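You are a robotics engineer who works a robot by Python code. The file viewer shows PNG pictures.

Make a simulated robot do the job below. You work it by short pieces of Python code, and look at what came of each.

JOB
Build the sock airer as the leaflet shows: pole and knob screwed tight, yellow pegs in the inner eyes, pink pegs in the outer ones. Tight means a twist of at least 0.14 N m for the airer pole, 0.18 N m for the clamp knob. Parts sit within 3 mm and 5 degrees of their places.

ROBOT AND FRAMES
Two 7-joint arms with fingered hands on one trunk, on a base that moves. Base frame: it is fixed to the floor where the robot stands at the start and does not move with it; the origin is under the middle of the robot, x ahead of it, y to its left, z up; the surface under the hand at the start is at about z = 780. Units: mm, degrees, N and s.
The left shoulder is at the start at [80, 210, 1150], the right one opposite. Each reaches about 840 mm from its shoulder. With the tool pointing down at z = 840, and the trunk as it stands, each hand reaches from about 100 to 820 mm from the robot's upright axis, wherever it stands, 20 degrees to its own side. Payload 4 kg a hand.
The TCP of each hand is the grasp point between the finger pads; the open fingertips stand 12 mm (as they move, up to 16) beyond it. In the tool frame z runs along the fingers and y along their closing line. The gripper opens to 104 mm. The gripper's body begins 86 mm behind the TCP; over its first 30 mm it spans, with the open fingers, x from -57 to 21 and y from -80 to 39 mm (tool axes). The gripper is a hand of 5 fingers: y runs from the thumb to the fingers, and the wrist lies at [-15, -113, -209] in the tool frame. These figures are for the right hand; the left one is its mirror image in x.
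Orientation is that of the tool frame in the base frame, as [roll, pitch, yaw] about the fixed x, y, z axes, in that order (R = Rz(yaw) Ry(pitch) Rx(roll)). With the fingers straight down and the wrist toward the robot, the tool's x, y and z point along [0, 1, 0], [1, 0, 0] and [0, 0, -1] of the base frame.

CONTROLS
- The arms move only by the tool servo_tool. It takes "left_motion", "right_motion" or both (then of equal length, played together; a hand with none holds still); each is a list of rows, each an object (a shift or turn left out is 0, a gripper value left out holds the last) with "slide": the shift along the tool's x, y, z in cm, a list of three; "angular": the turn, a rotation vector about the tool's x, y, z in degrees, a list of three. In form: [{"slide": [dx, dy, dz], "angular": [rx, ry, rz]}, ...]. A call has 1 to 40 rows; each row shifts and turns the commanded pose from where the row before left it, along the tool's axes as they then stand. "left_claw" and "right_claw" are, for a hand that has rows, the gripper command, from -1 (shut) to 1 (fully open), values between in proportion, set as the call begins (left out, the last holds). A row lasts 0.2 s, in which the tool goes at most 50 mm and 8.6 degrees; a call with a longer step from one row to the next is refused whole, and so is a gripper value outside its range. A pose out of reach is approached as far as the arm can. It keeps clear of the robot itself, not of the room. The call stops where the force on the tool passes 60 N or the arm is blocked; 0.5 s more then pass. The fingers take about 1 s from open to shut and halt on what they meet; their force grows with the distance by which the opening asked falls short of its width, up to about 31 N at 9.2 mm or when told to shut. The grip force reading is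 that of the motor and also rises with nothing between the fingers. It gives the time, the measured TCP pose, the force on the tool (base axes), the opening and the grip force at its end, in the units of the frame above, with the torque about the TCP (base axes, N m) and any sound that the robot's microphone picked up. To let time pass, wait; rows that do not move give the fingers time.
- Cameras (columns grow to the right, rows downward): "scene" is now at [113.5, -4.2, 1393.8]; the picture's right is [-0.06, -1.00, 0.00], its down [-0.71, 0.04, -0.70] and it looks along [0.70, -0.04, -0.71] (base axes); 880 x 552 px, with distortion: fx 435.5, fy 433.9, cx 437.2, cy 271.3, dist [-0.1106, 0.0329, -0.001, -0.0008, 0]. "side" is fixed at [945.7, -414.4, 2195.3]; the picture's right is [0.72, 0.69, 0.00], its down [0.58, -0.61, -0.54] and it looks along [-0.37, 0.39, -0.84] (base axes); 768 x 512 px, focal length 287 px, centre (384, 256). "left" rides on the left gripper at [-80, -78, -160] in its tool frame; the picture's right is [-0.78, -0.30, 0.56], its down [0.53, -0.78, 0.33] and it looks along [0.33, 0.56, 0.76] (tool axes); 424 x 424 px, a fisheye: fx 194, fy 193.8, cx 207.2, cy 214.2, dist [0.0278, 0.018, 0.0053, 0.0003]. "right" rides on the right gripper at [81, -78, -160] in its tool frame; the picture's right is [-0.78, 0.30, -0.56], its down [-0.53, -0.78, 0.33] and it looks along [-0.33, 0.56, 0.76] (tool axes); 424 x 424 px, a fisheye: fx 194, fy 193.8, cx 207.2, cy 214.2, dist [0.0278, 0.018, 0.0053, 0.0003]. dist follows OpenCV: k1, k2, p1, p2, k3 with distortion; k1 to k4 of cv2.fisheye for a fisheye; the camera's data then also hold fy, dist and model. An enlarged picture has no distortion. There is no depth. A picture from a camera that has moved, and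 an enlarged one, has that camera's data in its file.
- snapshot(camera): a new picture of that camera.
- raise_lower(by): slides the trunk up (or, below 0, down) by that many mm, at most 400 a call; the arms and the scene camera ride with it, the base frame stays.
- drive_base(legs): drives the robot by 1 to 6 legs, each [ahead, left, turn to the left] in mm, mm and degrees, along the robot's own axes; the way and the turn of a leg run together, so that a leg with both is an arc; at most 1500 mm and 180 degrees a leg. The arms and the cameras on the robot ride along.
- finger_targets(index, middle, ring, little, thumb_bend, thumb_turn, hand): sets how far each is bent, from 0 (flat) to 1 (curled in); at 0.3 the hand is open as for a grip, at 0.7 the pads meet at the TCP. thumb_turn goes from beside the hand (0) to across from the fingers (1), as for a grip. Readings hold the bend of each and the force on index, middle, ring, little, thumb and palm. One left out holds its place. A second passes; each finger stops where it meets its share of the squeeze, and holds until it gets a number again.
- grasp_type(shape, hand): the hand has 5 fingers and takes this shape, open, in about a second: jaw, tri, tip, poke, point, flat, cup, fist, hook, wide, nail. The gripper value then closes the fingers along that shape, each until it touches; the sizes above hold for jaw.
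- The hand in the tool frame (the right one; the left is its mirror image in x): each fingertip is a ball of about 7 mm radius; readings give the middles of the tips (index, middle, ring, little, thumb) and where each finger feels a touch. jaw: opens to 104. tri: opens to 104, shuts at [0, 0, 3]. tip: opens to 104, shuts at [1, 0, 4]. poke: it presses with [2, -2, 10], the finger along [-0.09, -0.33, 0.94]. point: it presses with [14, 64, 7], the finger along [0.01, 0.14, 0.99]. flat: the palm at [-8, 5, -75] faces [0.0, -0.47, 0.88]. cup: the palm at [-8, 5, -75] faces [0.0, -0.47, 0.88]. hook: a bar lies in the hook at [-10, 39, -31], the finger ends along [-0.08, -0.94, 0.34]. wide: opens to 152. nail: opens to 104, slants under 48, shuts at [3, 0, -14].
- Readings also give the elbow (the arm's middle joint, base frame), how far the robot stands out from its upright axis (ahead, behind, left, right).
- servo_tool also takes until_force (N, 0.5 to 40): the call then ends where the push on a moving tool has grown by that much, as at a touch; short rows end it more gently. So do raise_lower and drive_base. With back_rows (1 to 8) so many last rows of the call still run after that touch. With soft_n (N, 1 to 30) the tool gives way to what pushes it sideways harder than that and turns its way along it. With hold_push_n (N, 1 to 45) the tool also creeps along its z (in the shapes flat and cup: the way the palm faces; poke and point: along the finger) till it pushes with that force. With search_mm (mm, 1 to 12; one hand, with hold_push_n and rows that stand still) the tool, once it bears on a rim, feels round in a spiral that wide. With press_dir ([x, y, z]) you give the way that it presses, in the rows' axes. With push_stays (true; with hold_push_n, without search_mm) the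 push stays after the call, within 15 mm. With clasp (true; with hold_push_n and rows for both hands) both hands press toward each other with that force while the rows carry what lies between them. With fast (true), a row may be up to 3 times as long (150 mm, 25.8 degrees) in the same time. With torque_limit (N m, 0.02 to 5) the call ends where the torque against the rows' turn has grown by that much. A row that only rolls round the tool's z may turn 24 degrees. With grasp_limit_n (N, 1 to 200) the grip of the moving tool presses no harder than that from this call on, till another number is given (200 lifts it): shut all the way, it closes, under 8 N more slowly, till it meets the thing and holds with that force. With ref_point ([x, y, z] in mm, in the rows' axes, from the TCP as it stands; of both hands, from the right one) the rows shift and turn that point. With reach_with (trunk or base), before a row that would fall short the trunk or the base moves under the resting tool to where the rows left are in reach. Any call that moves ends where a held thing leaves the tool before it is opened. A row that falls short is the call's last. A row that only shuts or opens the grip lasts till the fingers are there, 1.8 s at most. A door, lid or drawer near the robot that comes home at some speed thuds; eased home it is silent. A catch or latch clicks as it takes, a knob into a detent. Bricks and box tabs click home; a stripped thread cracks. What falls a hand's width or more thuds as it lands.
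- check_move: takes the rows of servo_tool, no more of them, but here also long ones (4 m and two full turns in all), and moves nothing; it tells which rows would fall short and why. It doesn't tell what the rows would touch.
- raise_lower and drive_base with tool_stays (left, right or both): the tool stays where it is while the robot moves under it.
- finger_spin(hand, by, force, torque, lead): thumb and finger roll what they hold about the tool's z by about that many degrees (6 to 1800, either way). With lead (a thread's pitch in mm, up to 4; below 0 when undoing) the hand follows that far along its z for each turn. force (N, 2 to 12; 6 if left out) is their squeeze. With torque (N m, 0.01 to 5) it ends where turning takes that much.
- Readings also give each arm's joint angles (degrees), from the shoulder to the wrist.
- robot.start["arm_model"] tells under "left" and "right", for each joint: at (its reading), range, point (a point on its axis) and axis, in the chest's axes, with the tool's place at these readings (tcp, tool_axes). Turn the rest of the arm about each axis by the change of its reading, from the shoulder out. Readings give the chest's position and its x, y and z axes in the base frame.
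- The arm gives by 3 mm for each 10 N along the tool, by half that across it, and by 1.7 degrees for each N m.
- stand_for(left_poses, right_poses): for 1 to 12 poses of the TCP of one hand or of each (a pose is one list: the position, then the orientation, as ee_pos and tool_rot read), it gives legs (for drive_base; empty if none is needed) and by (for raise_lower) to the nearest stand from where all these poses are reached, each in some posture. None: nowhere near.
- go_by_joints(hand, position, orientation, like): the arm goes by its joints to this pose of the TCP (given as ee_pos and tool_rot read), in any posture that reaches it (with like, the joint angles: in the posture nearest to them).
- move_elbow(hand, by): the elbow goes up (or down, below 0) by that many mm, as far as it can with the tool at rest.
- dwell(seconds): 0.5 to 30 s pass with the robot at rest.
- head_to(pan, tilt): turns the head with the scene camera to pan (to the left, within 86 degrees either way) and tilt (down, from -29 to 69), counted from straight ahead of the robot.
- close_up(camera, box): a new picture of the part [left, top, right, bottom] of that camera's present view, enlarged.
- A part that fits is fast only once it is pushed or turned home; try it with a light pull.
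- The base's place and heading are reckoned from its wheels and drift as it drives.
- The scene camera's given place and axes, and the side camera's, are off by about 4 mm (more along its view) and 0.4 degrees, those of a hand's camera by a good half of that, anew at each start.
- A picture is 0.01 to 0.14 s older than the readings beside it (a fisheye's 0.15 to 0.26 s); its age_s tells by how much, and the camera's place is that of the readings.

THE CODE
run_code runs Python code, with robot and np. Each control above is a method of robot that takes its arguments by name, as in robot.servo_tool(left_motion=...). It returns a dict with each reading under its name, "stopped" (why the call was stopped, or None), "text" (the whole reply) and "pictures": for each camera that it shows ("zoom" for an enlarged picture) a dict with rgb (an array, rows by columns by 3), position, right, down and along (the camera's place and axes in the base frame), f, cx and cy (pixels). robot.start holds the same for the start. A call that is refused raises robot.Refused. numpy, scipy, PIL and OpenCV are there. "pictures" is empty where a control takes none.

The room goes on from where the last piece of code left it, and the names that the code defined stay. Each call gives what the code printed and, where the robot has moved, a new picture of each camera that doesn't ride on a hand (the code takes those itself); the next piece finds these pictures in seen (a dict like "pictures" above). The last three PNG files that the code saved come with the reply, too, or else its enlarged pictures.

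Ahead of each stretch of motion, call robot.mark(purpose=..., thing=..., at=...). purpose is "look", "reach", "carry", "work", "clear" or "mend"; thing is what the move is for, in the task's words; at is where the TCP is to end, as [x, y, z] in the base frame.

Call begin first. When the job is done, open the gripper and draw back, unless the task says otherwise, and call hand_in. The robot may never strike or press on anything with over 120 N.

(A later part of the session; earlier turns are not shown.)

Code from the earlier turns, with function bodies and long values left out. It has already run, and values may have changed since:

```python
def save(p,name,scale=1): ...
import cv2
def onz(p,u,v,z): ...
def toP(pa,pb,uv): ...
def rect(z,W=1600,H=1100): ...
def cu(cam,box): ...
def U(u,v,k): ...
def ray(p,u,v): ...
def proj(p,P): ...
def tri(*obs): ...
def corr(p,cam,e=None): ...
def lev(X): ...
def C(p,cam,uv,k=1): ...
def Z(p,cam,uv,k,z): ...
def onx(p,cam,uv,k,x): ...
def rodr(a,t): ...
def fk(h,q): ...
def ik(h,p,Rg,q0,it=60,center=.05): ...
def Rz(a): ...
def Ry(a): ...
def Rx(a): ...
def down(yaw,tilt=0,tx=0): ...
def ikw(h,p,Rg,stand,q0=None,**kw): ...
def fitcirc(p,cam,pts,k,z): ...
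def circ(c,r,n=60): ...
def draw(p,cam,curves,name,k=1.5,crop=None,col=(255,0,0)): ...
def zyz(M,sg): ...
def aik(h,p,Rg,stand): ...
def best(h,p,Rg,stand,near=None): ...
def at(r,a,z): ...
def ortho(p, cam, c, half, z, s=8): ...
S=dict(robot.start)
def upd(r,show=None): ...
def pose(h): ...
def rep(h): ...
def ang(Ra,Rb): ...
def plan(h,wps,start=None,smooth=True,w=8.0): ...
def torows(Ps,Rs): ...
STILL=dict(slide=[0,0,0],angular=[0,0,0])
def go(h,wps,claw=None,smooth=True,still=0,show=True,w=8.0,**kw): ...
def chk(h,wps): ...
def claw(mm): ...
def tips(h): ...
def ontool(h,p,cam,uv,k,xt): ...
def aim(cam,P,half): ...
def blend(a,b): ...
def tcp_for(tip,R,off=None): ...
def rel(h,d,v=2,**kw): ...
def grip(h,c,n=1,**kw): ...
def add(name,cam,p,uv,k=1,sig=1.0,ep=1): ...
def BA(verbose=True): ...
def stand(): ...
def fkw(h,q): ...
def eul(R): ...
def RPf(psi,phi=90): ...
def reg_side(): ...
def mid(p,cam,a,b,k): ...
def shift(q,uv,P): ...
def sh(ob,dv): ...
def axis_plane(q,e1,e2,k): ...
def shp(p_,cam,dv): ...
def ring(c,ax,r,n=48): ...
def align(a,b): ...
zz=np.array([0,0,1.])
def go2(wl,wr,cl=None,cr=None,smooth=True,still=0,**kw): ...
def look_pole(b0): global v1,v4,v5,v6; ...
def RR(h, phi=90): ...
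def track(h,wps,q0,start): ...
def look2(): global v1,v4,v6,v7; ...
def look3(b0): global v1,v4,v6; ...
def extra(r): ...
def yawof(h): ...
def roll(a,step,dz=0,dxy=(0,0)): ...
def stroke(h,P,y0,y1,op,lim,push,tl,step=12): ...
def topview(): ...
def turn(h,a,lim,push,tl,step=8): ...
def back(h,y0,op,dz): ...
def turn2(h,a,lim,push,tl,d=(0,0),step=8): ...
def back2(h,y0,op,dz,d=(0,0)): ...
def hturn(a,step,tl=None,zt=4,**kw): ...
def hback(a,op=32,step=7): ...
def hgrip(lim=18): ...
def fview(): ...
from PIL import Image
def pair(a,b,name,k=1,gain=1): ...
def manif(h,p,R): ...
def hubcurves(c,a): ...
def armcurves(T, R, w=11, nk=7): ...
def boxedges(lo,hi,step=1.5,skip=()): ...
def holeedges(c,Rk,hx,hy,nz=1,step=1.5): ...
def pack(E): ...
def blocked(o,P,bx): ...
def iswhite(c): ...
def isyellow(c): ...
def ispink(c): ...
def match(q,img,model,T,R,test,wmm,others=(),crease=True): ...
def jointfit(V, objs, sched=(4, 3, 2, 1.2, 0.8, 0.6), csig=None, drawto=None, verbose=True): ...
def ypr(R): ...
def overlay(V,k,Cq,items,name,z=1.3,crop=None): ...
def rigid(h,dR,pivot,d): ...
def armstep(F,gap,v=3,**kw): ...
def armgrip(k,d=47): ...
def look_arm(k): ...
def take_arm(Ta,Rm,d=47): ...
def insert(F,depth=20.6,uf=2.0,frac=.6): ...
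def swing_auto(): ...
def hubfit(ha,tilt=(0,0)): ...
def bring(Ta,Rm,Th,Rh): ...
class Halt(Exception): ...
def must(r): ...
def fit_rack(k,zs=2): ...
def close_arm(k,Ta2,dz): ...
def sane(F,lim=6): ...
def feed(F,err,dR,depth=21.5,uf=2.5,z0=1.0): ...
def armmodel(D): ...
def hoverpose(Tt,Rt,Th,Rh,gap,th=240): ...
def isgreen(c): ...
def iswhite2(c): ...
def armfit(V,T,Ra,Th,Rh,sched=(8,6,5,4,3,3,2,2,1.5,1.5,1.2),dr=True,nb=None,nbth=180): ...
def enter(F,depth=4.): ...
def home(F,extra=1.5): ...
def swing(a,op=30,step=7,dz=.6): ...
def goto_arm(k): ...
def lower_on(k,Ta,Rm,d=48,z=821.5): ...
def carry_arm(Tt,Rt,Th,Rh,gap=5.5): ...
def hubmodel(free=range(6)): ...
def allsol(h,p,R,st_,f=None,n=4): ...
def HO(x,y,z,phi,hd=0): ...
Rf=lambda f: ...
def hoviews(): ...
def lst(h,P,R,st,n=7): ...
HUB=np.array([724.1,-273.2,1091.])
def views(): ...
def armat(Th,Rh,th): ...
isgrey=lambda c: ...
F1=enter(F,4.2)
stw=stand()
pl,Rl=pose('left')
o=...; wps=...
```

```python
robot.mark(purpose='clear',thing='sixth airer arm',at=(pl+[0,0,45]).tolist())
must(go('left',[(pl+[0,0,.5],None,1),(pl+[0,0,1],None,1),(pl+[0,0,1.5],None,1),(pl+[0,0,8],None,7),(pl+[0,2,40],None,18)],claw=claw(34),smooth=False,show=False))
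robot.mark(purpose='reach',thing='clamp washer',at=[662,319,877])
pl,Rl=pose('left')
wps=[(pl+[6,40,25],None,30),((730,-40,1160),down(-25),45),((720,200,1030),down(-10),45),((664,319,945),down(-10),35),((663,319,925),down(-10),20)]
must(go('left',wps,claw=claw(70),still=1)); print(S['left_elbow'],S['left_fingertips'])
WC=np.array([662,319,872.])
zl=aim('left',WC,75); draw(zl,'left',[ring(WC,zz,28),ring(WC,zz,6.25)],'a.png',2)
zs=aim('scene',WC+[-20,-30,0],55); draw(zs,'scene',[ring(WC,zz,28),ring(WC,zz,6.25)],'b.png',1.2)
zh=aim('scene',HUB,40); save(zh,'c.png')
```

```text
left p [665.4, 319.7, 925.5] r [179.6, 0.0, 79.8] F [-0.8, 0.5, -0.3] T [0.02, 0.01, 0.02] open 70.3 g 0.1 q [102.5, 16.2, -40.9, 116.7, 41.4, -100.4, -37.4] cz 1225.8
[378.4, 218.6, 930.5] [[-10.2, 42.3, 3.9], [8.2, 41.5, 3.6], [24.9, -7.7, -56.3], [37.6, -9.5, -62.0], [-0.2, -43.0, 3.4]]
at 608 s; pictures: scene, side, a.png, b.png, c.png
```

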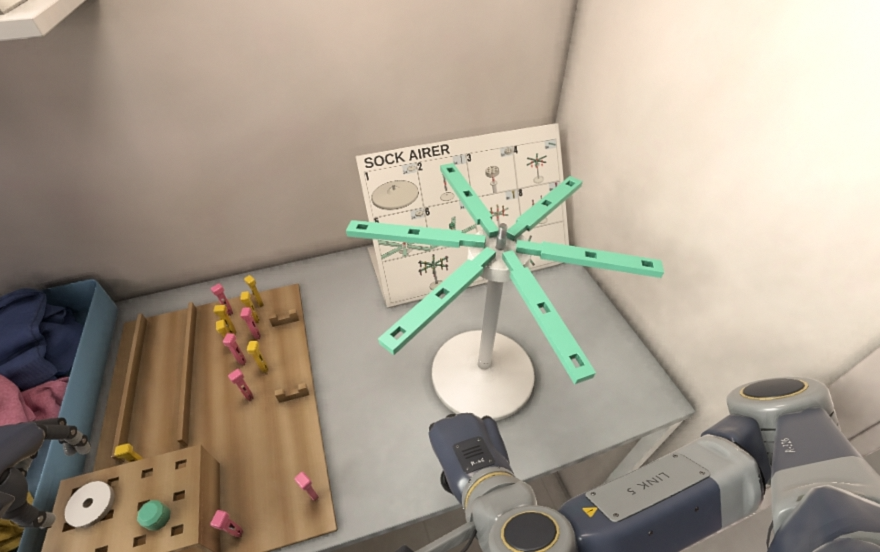

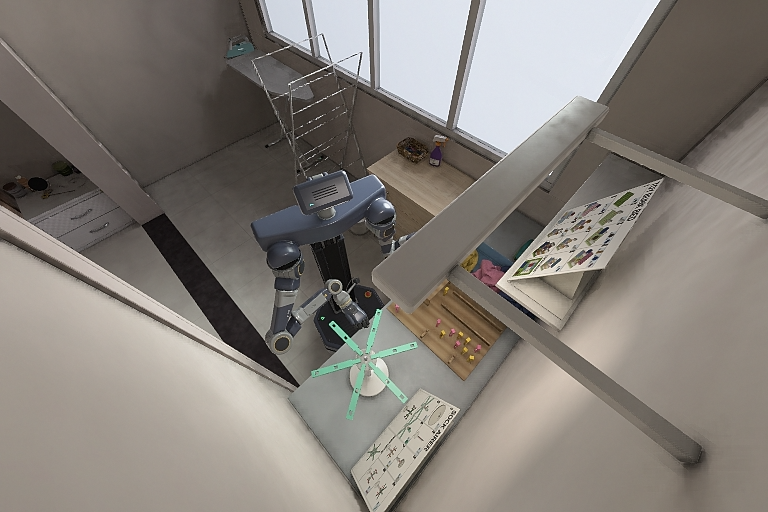

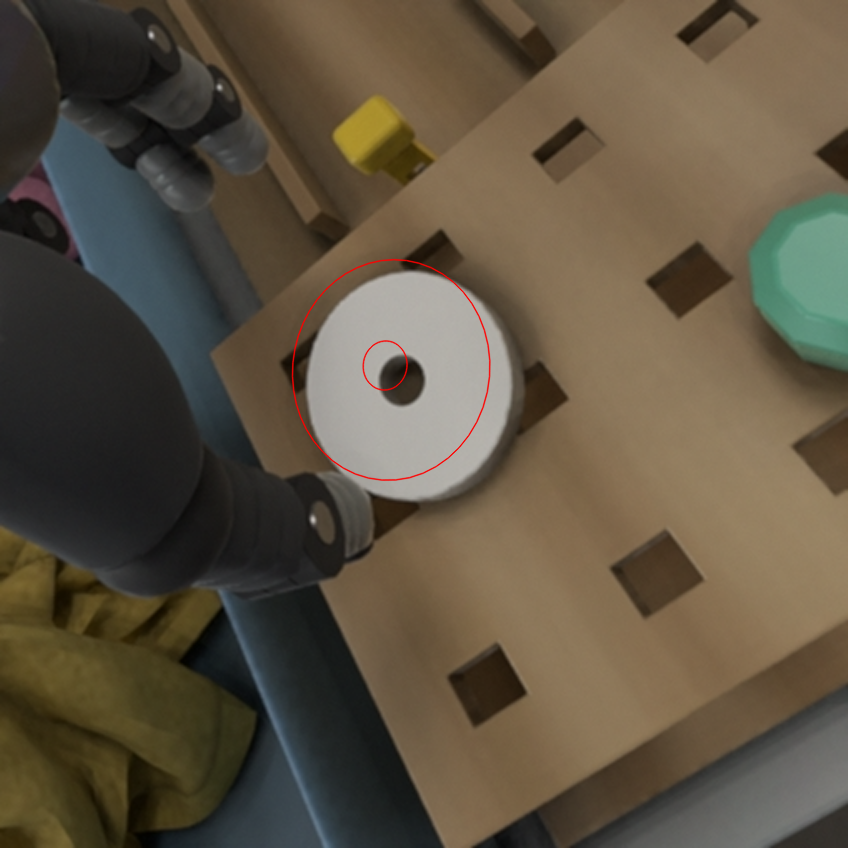

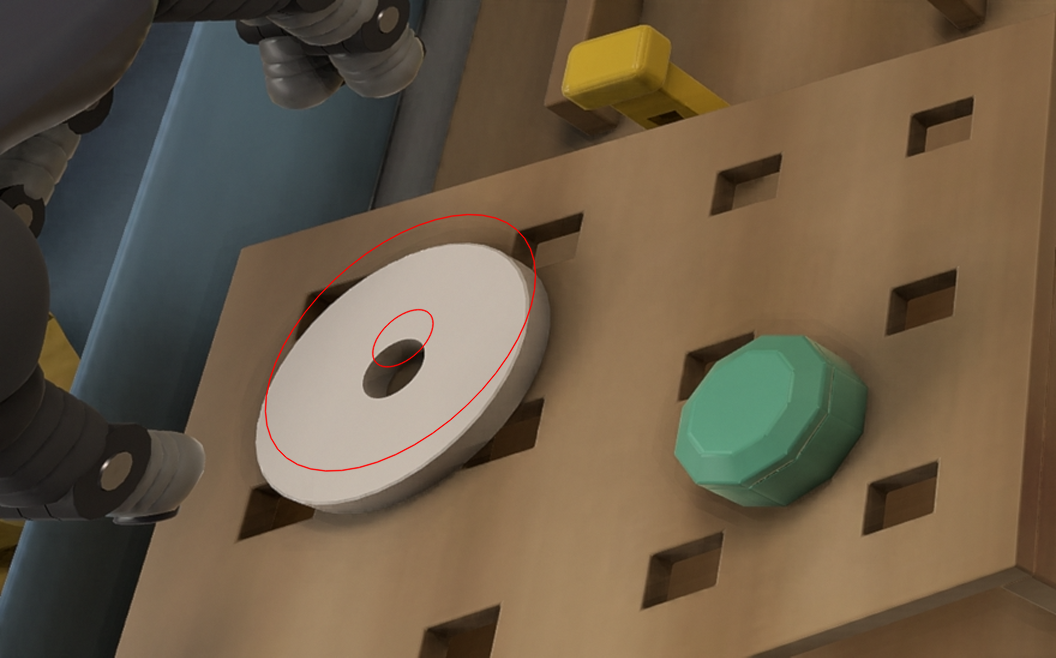

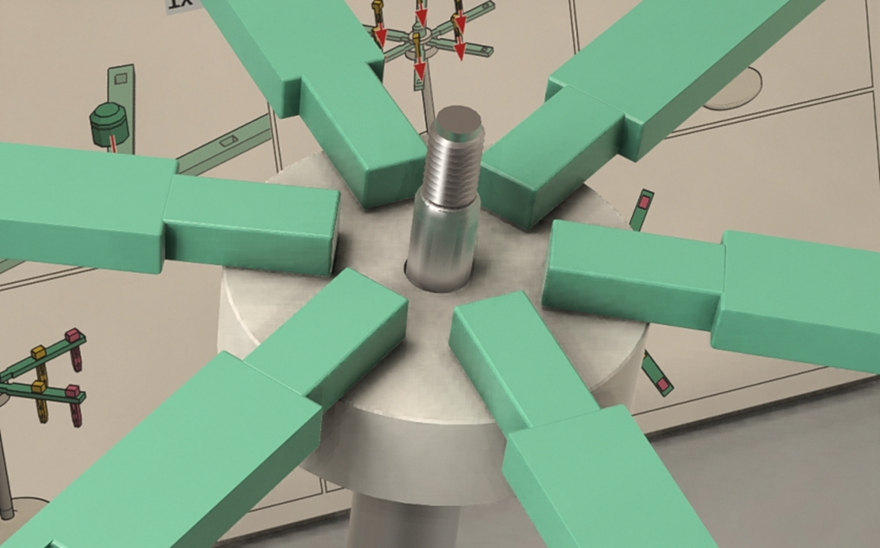

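```python
def cylmodel(r,h,rh=None,step=4.,rt=None):
    E=[]
    for a in np.arange(0,360,step):
        n=Rz(a)@[1,0,0]; t=Rz(a)@[0,1,0]
        E.append((n*(rt or r),t,n,zz*1.,0)); E.append((n*r-[0,0,h],t,n,-zz,0))
    if rh:
        for a in np.arange(0,360,10.):
            n=Rz(a)@[1,0,0]; t=Rz(a)@[0,1,0]; E.append((n*rh,t,zz*1.,-n,1)); E.append((n*rh-[0,0,h],t,-zz,-n,1))
    return pack(E),[]
WM=cylmodel(27.9,9,6.25)
V=dict(L=zl,S=zs)
h0,e=tri(C(zl,'left',(402,380),2),C(zs,'scene',(393,369),1.2)); print(h0,e)
isw=lambda c:(c.min(-1)>70)&(c.max(-1)<1.25*c.min(-1))
O,Cq,cov=jointfit(V,dict(w=dict(model=WM,T=h0,R=np.eye(3),test=isw,sig=[4,4,3,.3,.3,.01],crease=False)),sched=(4,3,2,1.5,1,.8),csig=dict(L=.3,S=2),drawto=dict(L=('a.png',2),S=('b.png',1.2)))
WC=O['w'][0]; print(WC)
for n,a,b in [('corner',(211,354),(241,248)),('h1',(577,117),(781,155)),('h2',(698,241),(956,269))][:1]:
    print(n,tri(C(zl,'left',a,2),C(zs,'scene',b,1.2)))
zt=WC[2]-9
for n,uv in [('RR far',(441,230)),('RR r',(463,256)),('RL',(280,362)),('RL2',(298,394)),('FR',(568,398)),('FR2',(540,362)),('FL',(380,540)),('FL2',(418,510)),('corner',(211,354))]:
    print(n,(Z(zl,'left',uv,2,zt)-WC).round(1))
im=ortho(zl,'left',WC,55,zt,7); Image.fromarray(im).save('c.png')
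```

```text
[652.9 315.7 877.7] [0.7, 0.7]
fit [('w', 'L', 57, 0.07), ('w', 'S', 55, 0.1)]
cam {'L': array([-0.,  0.,  0.]), 'S': array([ 0.9, -1.4,  0.6])}
[655.1 316.7 874.3]
corner (array([698. , 362.1, 872.2]), [0.1, 0.1])
RR far [ 29.2 -29.8  -9. ]
RR r [ 19.3 -30.2  -9. ]
RL [30.1 30.4 -9. ]
RL2 [19.  30.3 -9. ]
FR [-25.  -29.3  -9. ]
FR2 [-14.6 -29.3  -9. ]
FL [-25.   29.9  -9. ]
FL2 [-24.7  17.1  -9. ]
corner [47.1 49.  -9. ]
at 608 s; pictures: a.png, b.png, c.png
```

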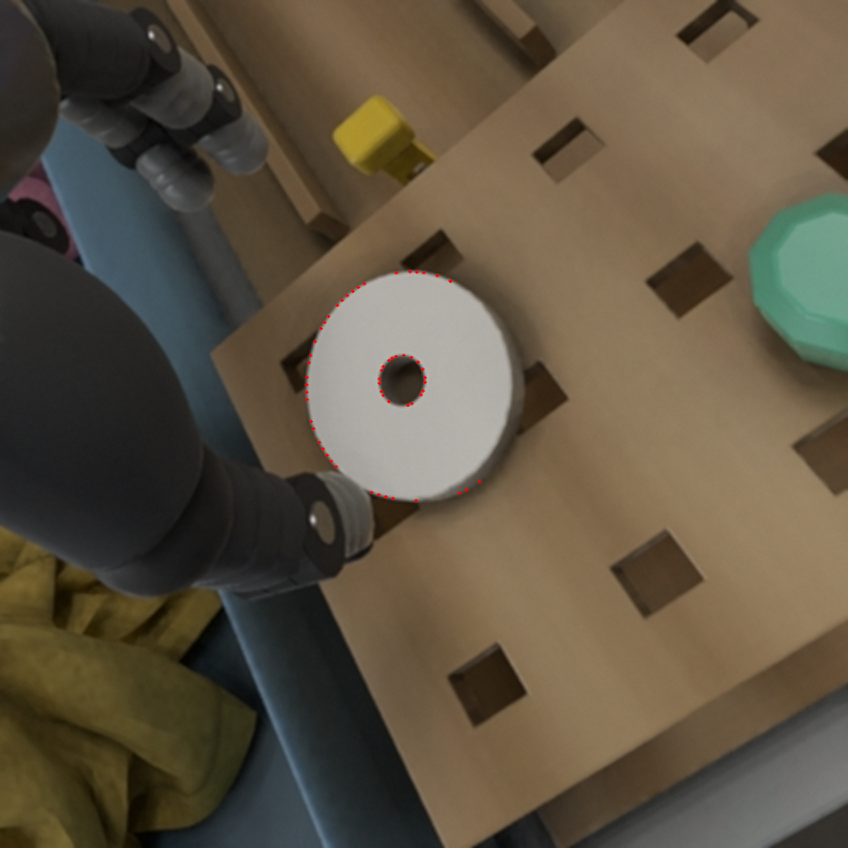

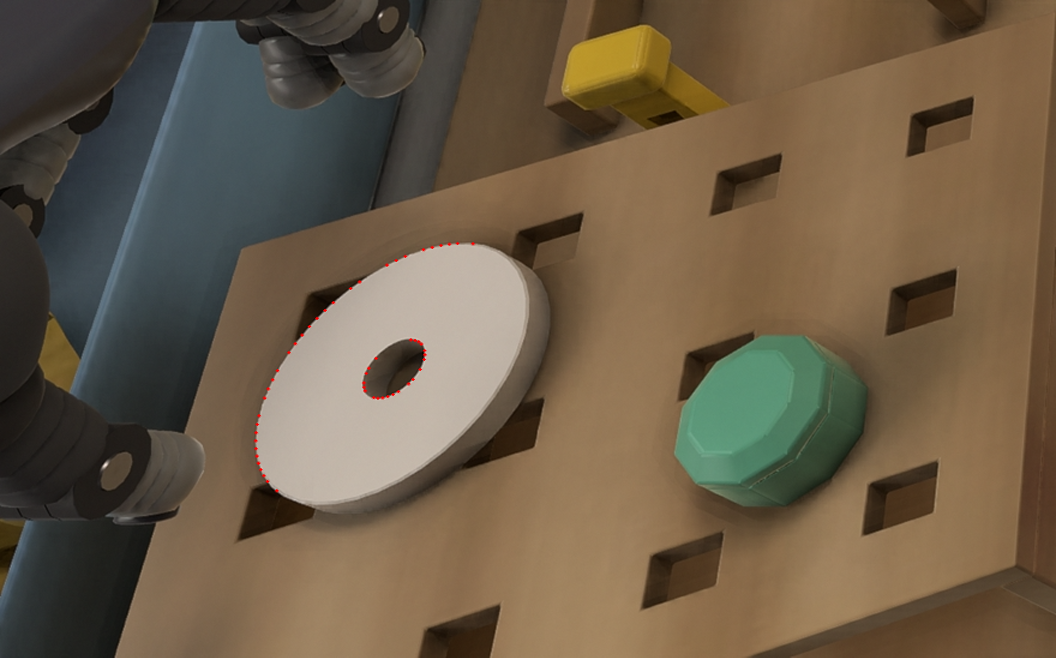

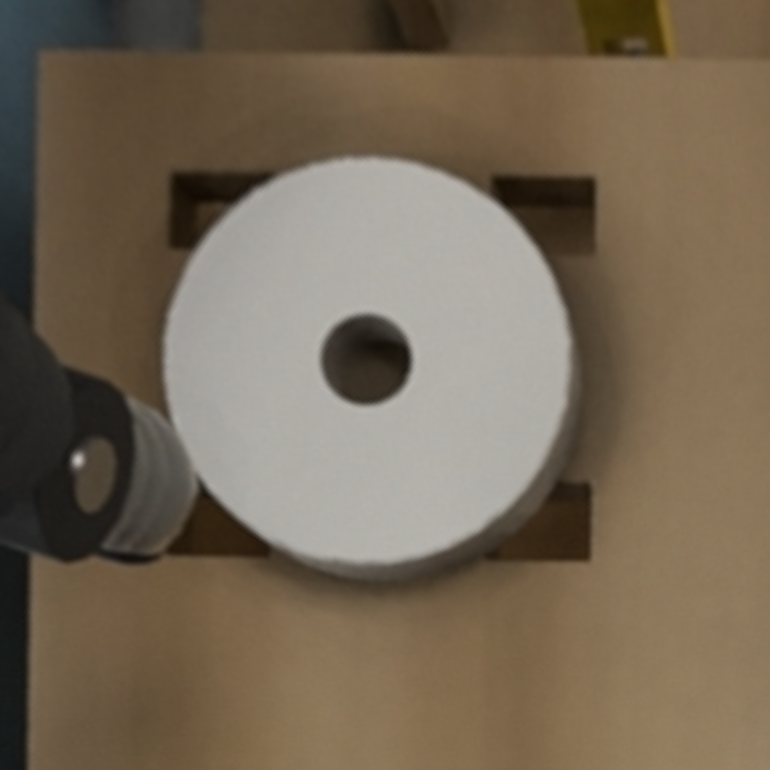

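```python
zs2=aim('scene',WC,36); zl2=aim('left',WC,40)
def drawq(p,q,curves,name,k=1.5,col=(255,0,0)):
    im=cv2.resize(p['rgb'],None,fx=k,fy=k,interpolation=cv2.INTER_CUBIC)
    for c in curves:
        for u in (proj(q,np.atleast_2d(c))+.5)*k-.5:
            if np.all(np.abs(u)<1e4): cv2.circle(im,tuple(np.round(u*16).astype(int)),16,col,-1,cv2.LINE_AA,4)
    Image.fromarray(im).save(name)
qs=corr(zs2,'scene'); qs['position']=qs['position']+[.9,-1.4,.6]
cur=[ring(WC,zz,27.9,120),ring(WC-[0,0,9],zz,27.9,120),ring(WC-[0,0,6],zz,27.9,60),ring(WC,zz,6.25,30),ring(WC-[0,0,9],zz,6.25,30)]
drawq(zs2,qs,cur,'a.png',1.6); drawq(zl2,corr(zl2,'left'),cur,'b.png',2.2)
```

```text
at 608 s; pictures: a.png, b.png
```

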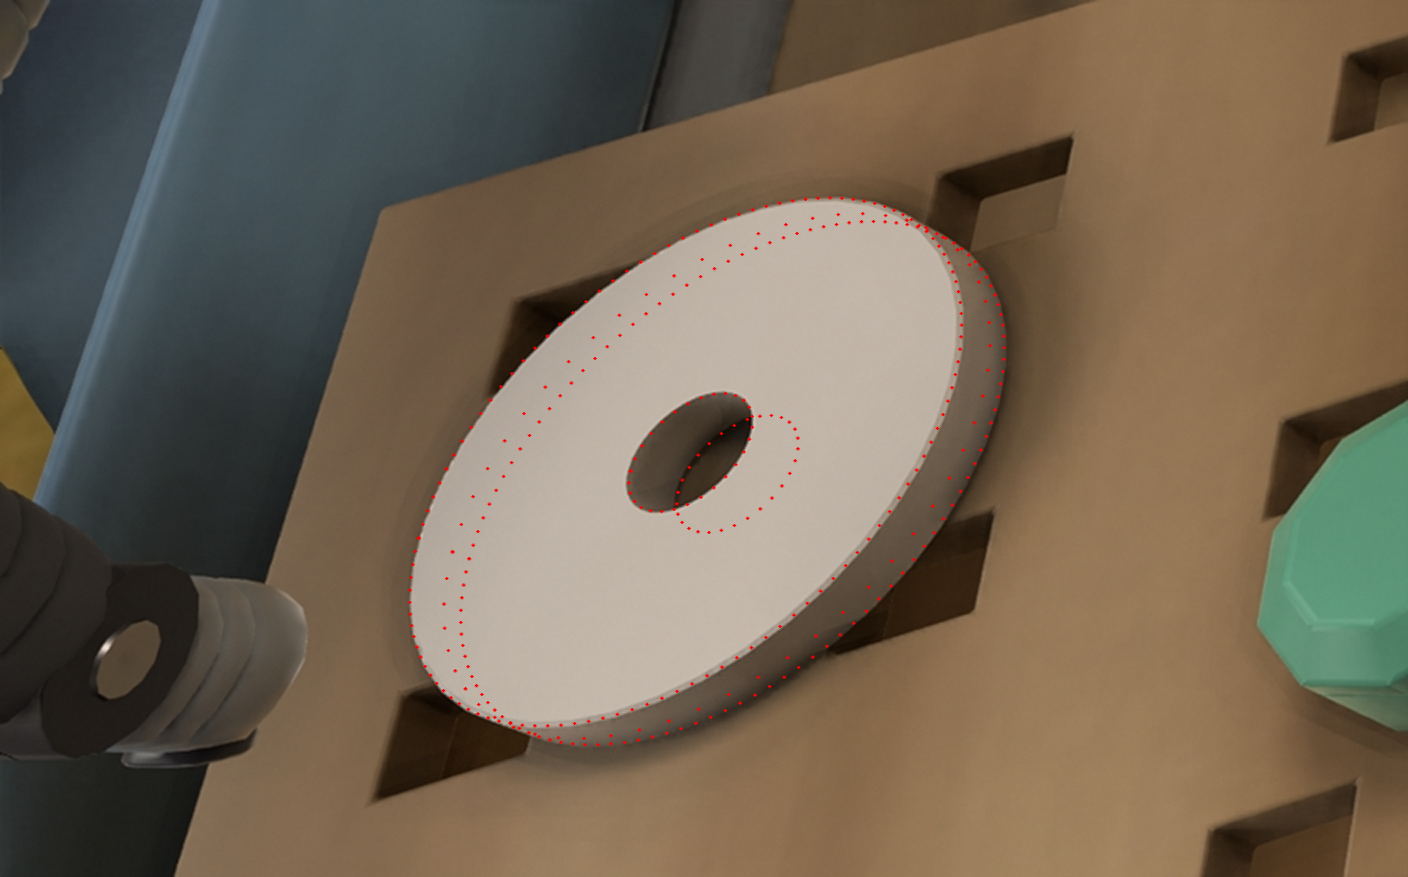

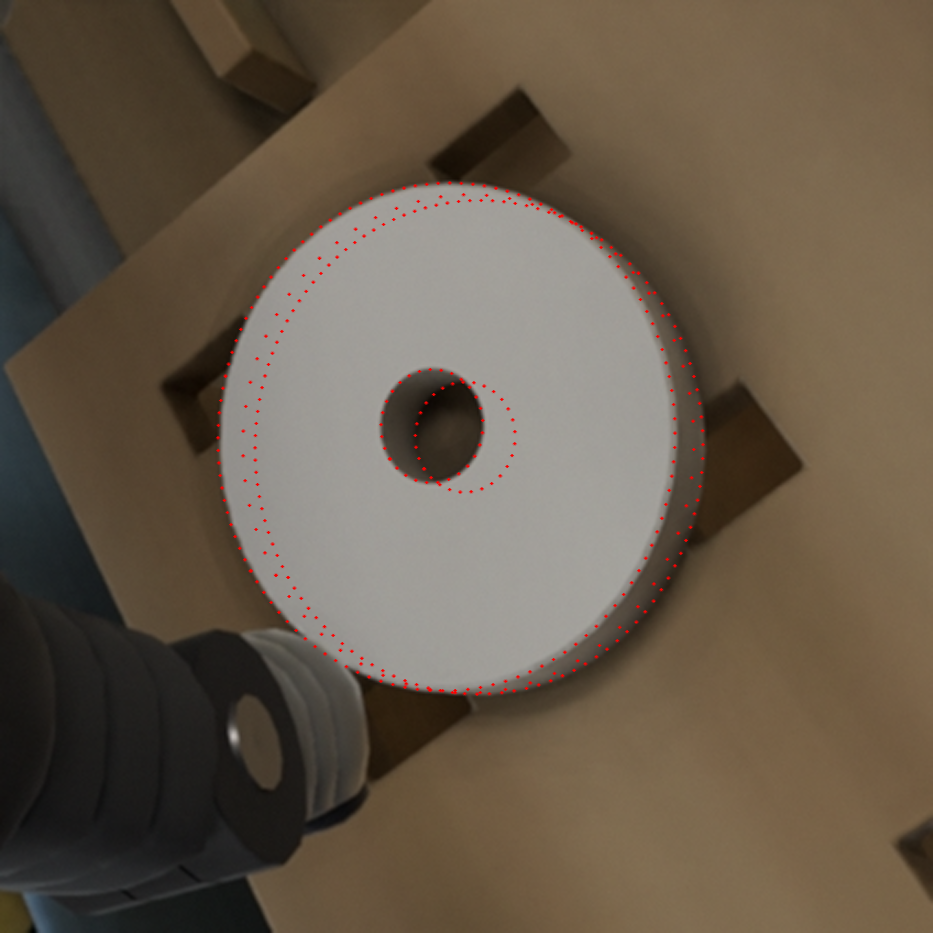

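```python
Rg=down(-10); W0=np.array([656.,317.3,872.5]); tg=W0-Rg@[-.6,-.5,0]
must(go('left',[((tg[0],tg[1],900),Rg,12),((tg[0],tg[1],886),Rg,7)],claw=claw(66),still=1))
zl=aim('left',W0,55)
O,Cq,cov=jointfit(dict(L=zl,S=aim('scene',W0,40)),dict(w=dict(model=WM,T=W0,R=np.eye(3),test=isw,sig=[2,2,2,.3,.3,.01],crease=False)),sched=(3,2,1.5,1,.8),csig=dict(L=.3,S=2),drawto=dict(L=('a.png',2),S=('b.png',1.2)))
pl,Rl=pose('left'); print(O['w'][0],Rl.T@(O['w'][0]-pl),S['left_fingertips'])
```

```text
left p [658.8, 319.3, 884.9] r [-179.8, 0.0, 80.4] F [-0.2, 0.4, -0.9] T [-0.02, 0.02, -0.03] open 66.4 g 0.1 q [92.5, 6.7, -27.0, 114.5, 34.7, -97.7, -47.8] cz 1226.1
fit [('w', 'L', 73, 0.07), ('w', 'S', 66, 0.09)]
cam {'L': array([-0.,  0.,  0.]), 'S': array([ 1. , -1.5, -0.8])}
[655.3 316.9 872.4] [-2.9 -3.  12.5] [[-9.2, 40.0, 3.5], [9.4, 40.2, 4.4], [25.3, -7.2, -54.7], [36.5, -8.5, -61.9], [0.0, -41.5, 2.8]]
at 609 s; pictures: scene, side, a.png, b.png
```

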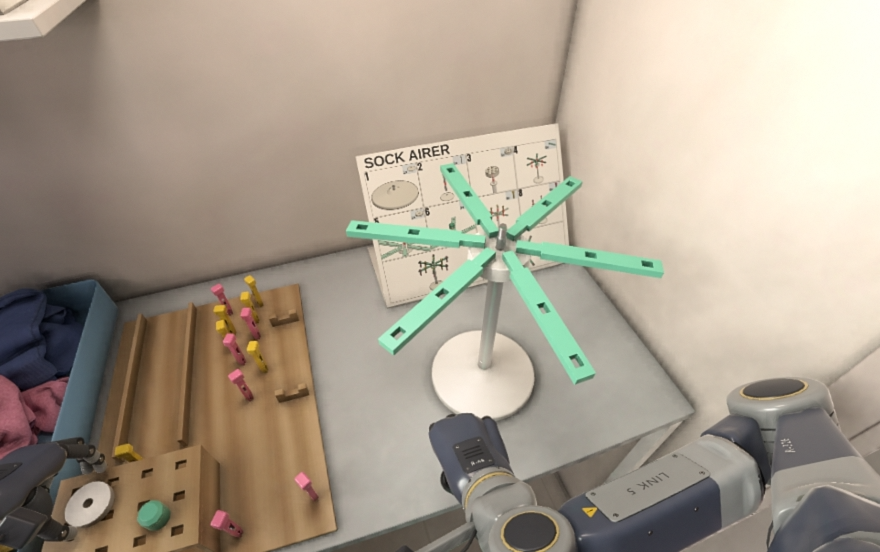

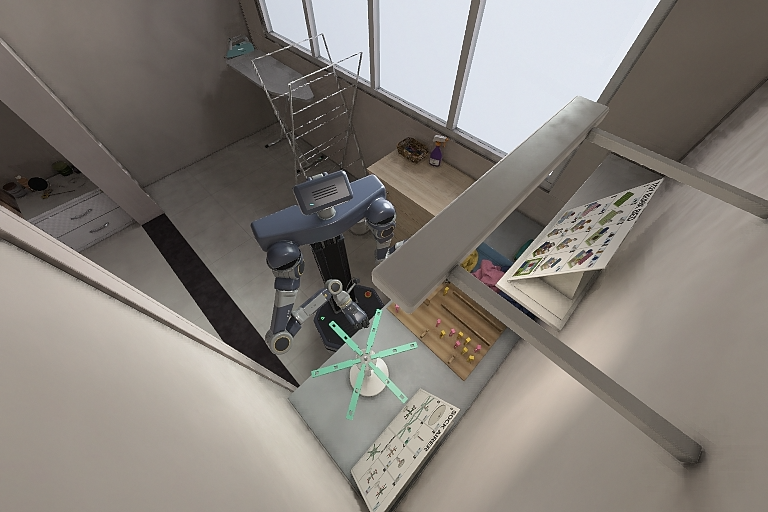

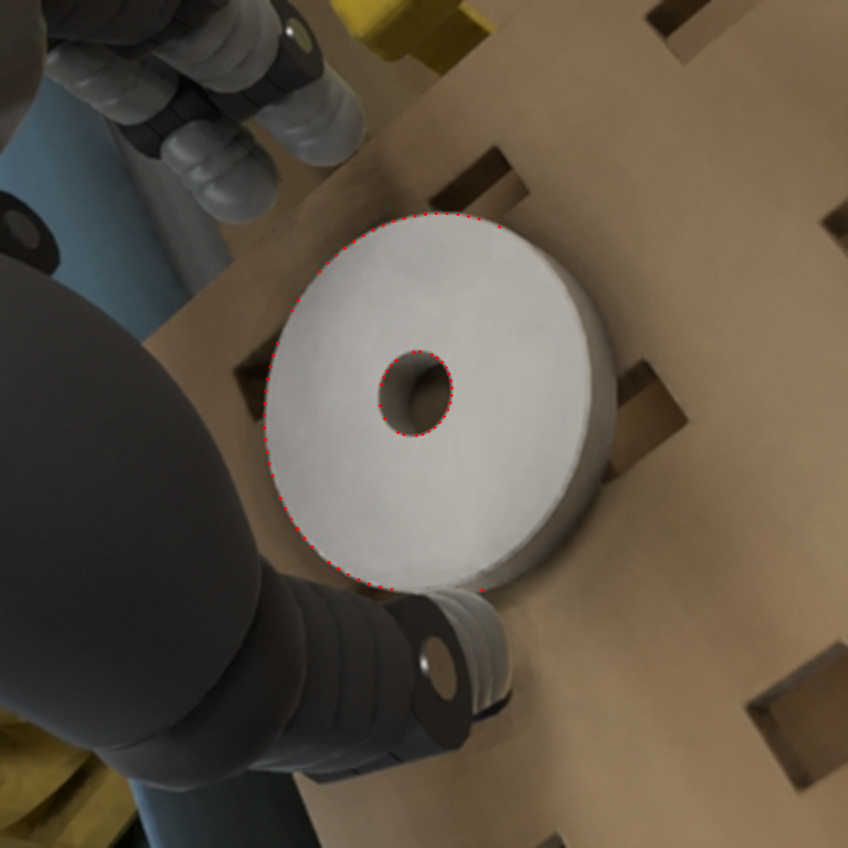

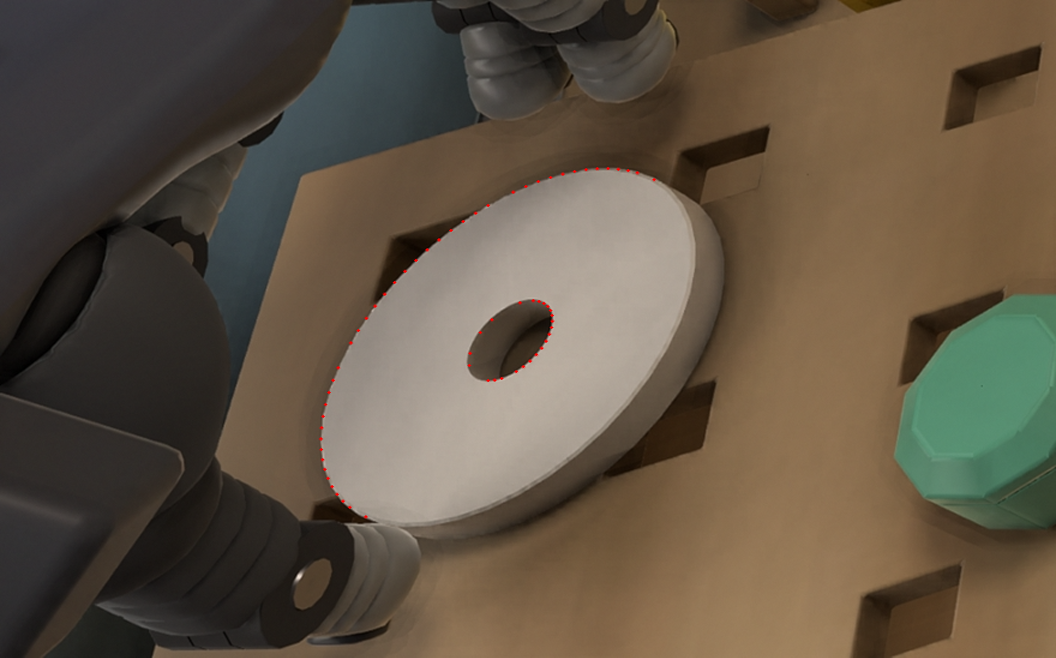

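```python
pl,Rl=pose('left'); d=Rl@[-2.6,-1.8,0]; d[2]=0
r=go('left',[(pl+d+[0,0,-6],None,3),(pl+d+[0,0,-16],None,1.2)],claw=claw(66),until_force=2.5,smooth=False)
print(S['left_finger forces'],r.get('left_touch'),tips('left')[[0,1,4]])
zl=aim('left',W0,55)
O,Cq,cov=jointfit(dict(L=zl,S=aim('scene',W0,40)),dict(w=dict(model=WM,T=O['w'][0],R=np.eye(3),test=isw,sig=[2,2,2,.3,.3,.01],crease=False)),sched=(3,2,1.5,1,.8),csig=dict(L=.3,S=2),drawto=dict(L=('a.png',2),S=('b.png',1.2)))
pl,Rl=pose('left'); print(O['w'][0],Rl.T@(O['w'][0]-pl),S['left_fingertips'])
```

```text
STOPPED: stopped in row 11 (left hand): the force on the tool changed by as much as was asked; the commanded pose now lies on the row's line, as far along as the tool got
left p [655.6, 316.4, 873.6] r [-179.9, -0.1, 80.4] F [0.0, -0.3, -0.4] T [0.01, -0.01, 0.03] open 66.5 g 0.2 q [92.8, 4.5, -26.7, 114.0, 33.8, -96.1, -50.1] cz 1226.1
[0.0, 0.6, 0.0, 0.0, 0.0, 0.1] [None, [13.7, 40.5, 12.7], None, None, None] [[693.5 300.7 870. ]
 [696.8 319.  869.1]
 [614.7 323.3 870.9]]
fit [('w', 'L', 63, 0.06), ('w', 'S', 66, 0.1)]
cam {'L': array([-0.1, -0. , -0.1]), 'S': array([ 1.7, -0.5,  0.7])}
[655.9 317.9 874.2] [ 1.5  0.  -0.6] [[-9.2, 40.0, 3.5], [9.4, 40.2, 4.4], [25.3, -7.2, -54.7], [36.5, -8.5, -61.9], [0.0, -41.5, 2.8]]
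at 612 s; pictures: scene, side, a.png, b.png
```

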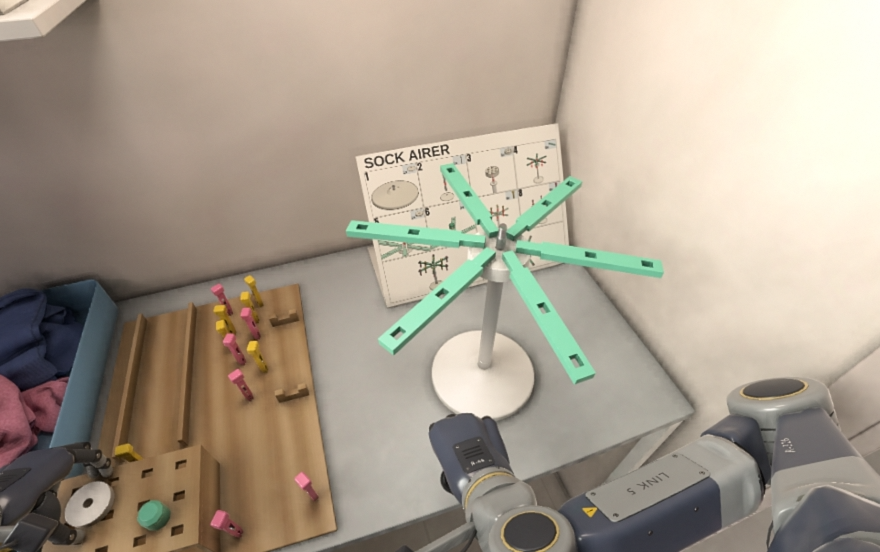

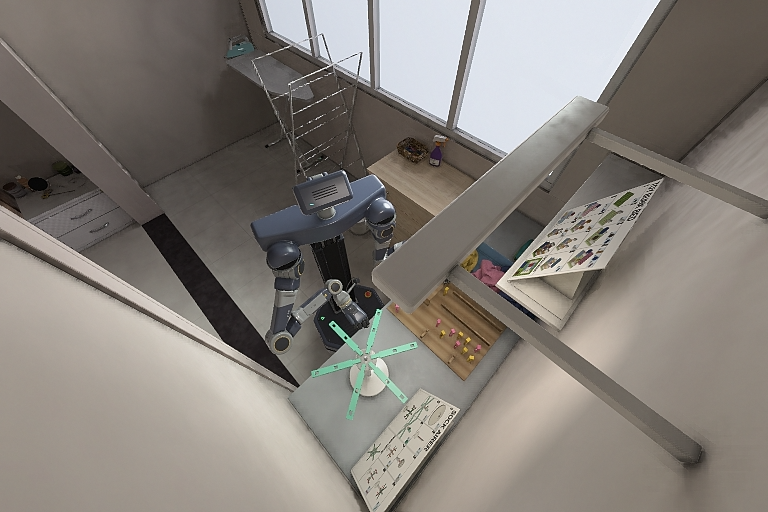

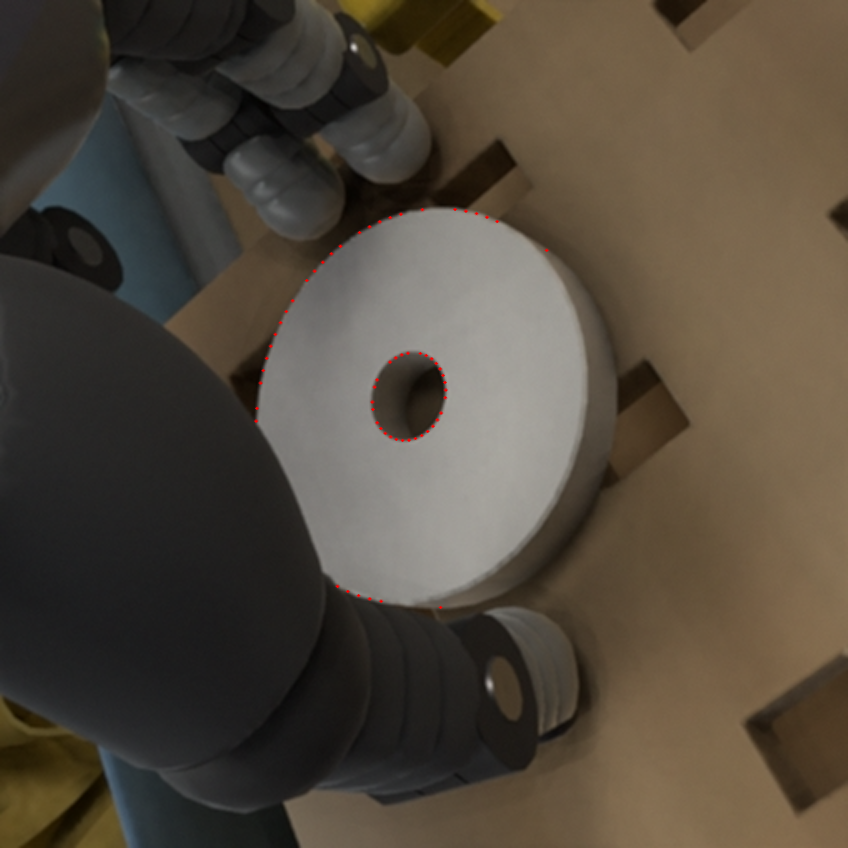

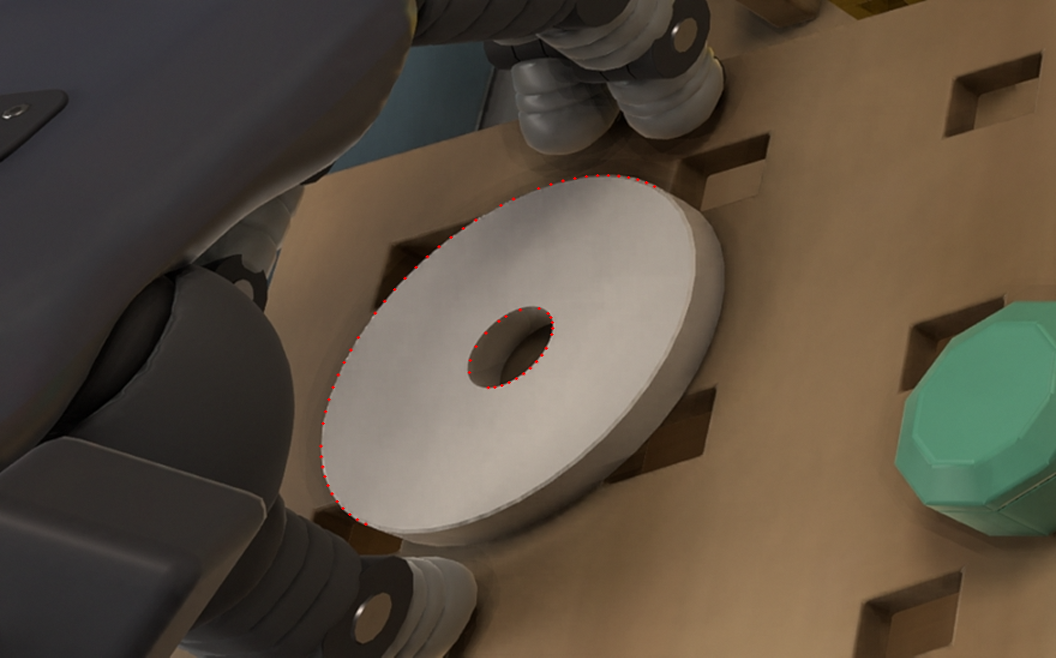

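```python
robot.mark(purpose='carry',thing='clamp washer',at=[724,-273,1110])
r=must(upd(robot.servo_tool(left_motion=[STILL]*4,left_claw=-1,grasp_limit_n=9,hold_push_n=3))); rep('left')
print(S['left_finger forces'],r.get('left_touch'),S['left_fingertips'],r.get('left_mean force'))
def wfit(T,R=np.eye(3),dr=True,sr=.3):
    O,Cq,cov=jointfit(dict(L=aim('left',T,55),S=aim('scene',T,40)),dict(w=dict(model=WM,T=T,R=R,test=isw,sig=[2,2,2,sr,sr,.01],crease=False)),sched=(3,2,1.5,1,.8),csig=dict(L=.3,S=2),drawto=dict(L=('a.png',2),S=('b.png',1.2)) if dr else None)
    pl,Rl=pose('left'); print(O['w'][0],ypr(O['w'][1]),'in hand',Rl.T@(O['w'][0]-pl)); return O['w']
Tw,Rw=wfit(O['w'][0])
```

```text
left p [655.6, 316.9, 873.2] r [180.0, 0.0, 80.3] F [1.0, -1.3, 2.2] T [-0.01, -0.03, -0.01] open 47.7 g 8.8 q [92.8, 4.4, -26.6, 113.9, 33.8, -96.0, -50.3] cz 1226.2
[4.3, 6.0, 0.0, 0.0, 9.9, 0.1] [[-8.1, 25.7, 4.8], [9.1, 27.0, 6.3], None, None, [0.3, -29.4, 2.8]] [[-9.2, 29.7, 4.2], [8.2, 31.3, 4.1], [25.1, -6.6, -63.4], [36.2, -7.1, -70.2], [-0.4, -33.3, 3.7]] [0.7, -0.1, 3.01]
fit [('w', 'L', 47, 0.07), ('w', 'S', 55, 0.12)]
cam {'L': array([-0., -0., -0.]), 'S': array([ 1.4, -0.3,  1. ])}
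[656.1 318.6 874.1] [-0.1  0.1 -0. ] in hand [ 1.8  0.2 -0.9]
at 614 s; pictures: scene, side, a.png, b.png
```

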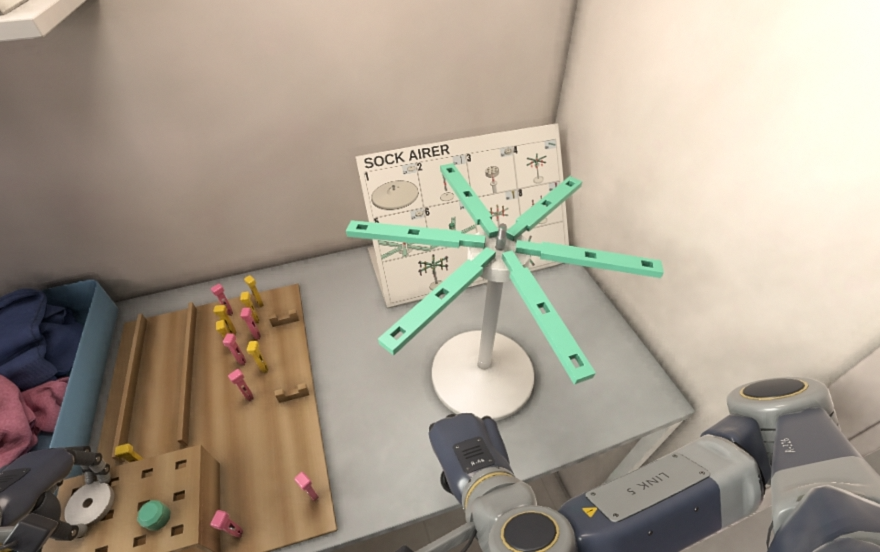

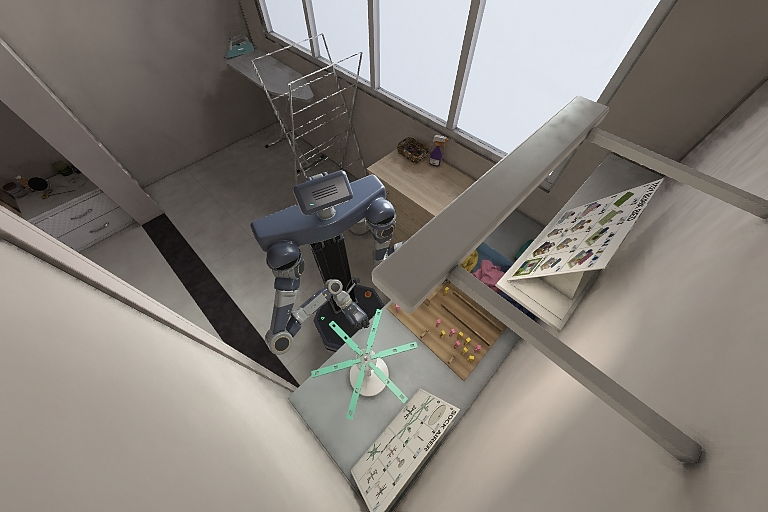

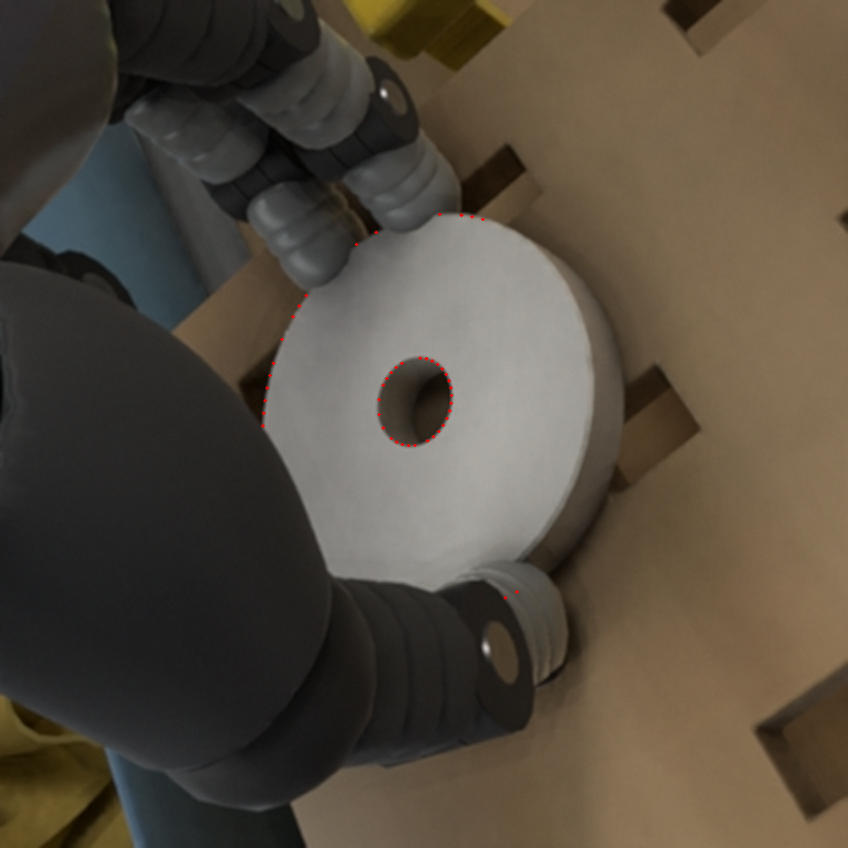

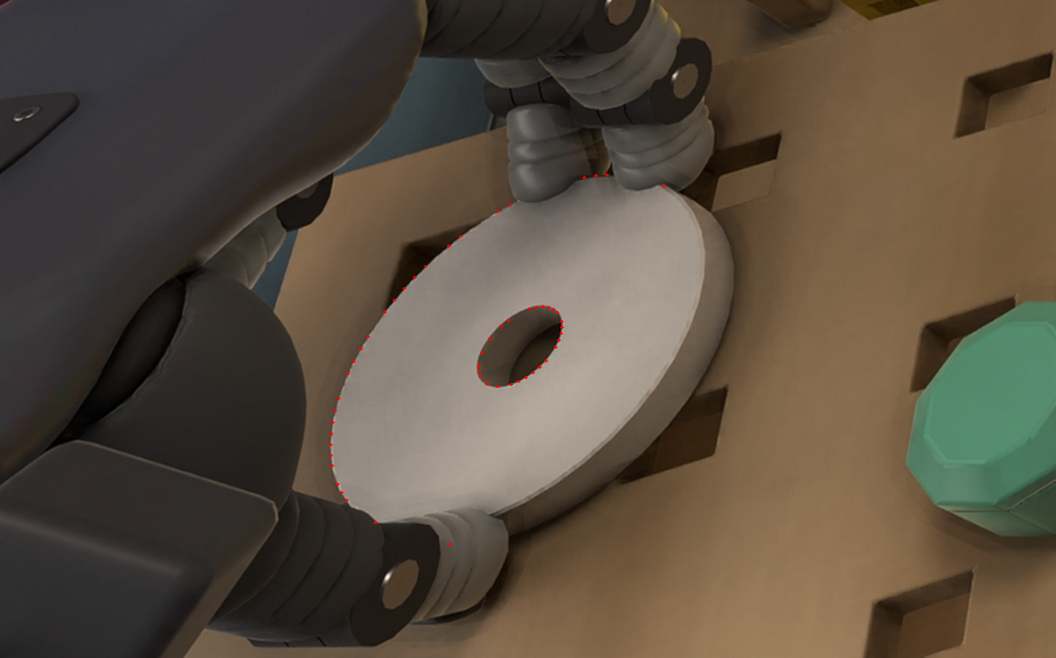

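```python
r=must(rel('left',(0,0,12),4,claw=-1))
print(S['left_finger forces'],r.get('left_touch'),S['left_fingertips'],r.get('left_mean force'))
Tw,Rw=wfit(Tw+[0,0,12],sr=3)
```

```text
left p [655.8, 316.8, 884.3] r [-179.9, 0.1, 80.3] F [-0.7, 0.0, -0.6] T [-0.03, -0.01, 0.03] open 48.0 g 8.7 q [92.4, 5.7, -26.5, 115.2, 34.3, -97.8, -48.5] cz 1226.1
[4.1, 4.2, 0.0, 0.1, 8.3, 0.1] [[-7.8, 25.1, 4.5], [8.2, 25.9, 4.2], None, None, [1.0, -28.0, 3.0]] [[-9.2, 29.7, 4.2], [8.2, 31.3, 4.1], [25.3, -4.3, -66.8], [37.0, -5.2, -70.4], [-0.4, -33.3, 3.7]] None
fit [('w', 'L', 40, 0.05), ('w', 'S', 29, 0.1)]
cam {'L': array([-0., -0.,  0.]), 'S': array([ 0. , -0. ,  0.2])}
[656.5 318.9 885.6] [-5.7  7.2 -0.3] in hand [ 2.2  0.4 -1.3]
at 615 s; pictures: scene, side, a.png, b.png
```

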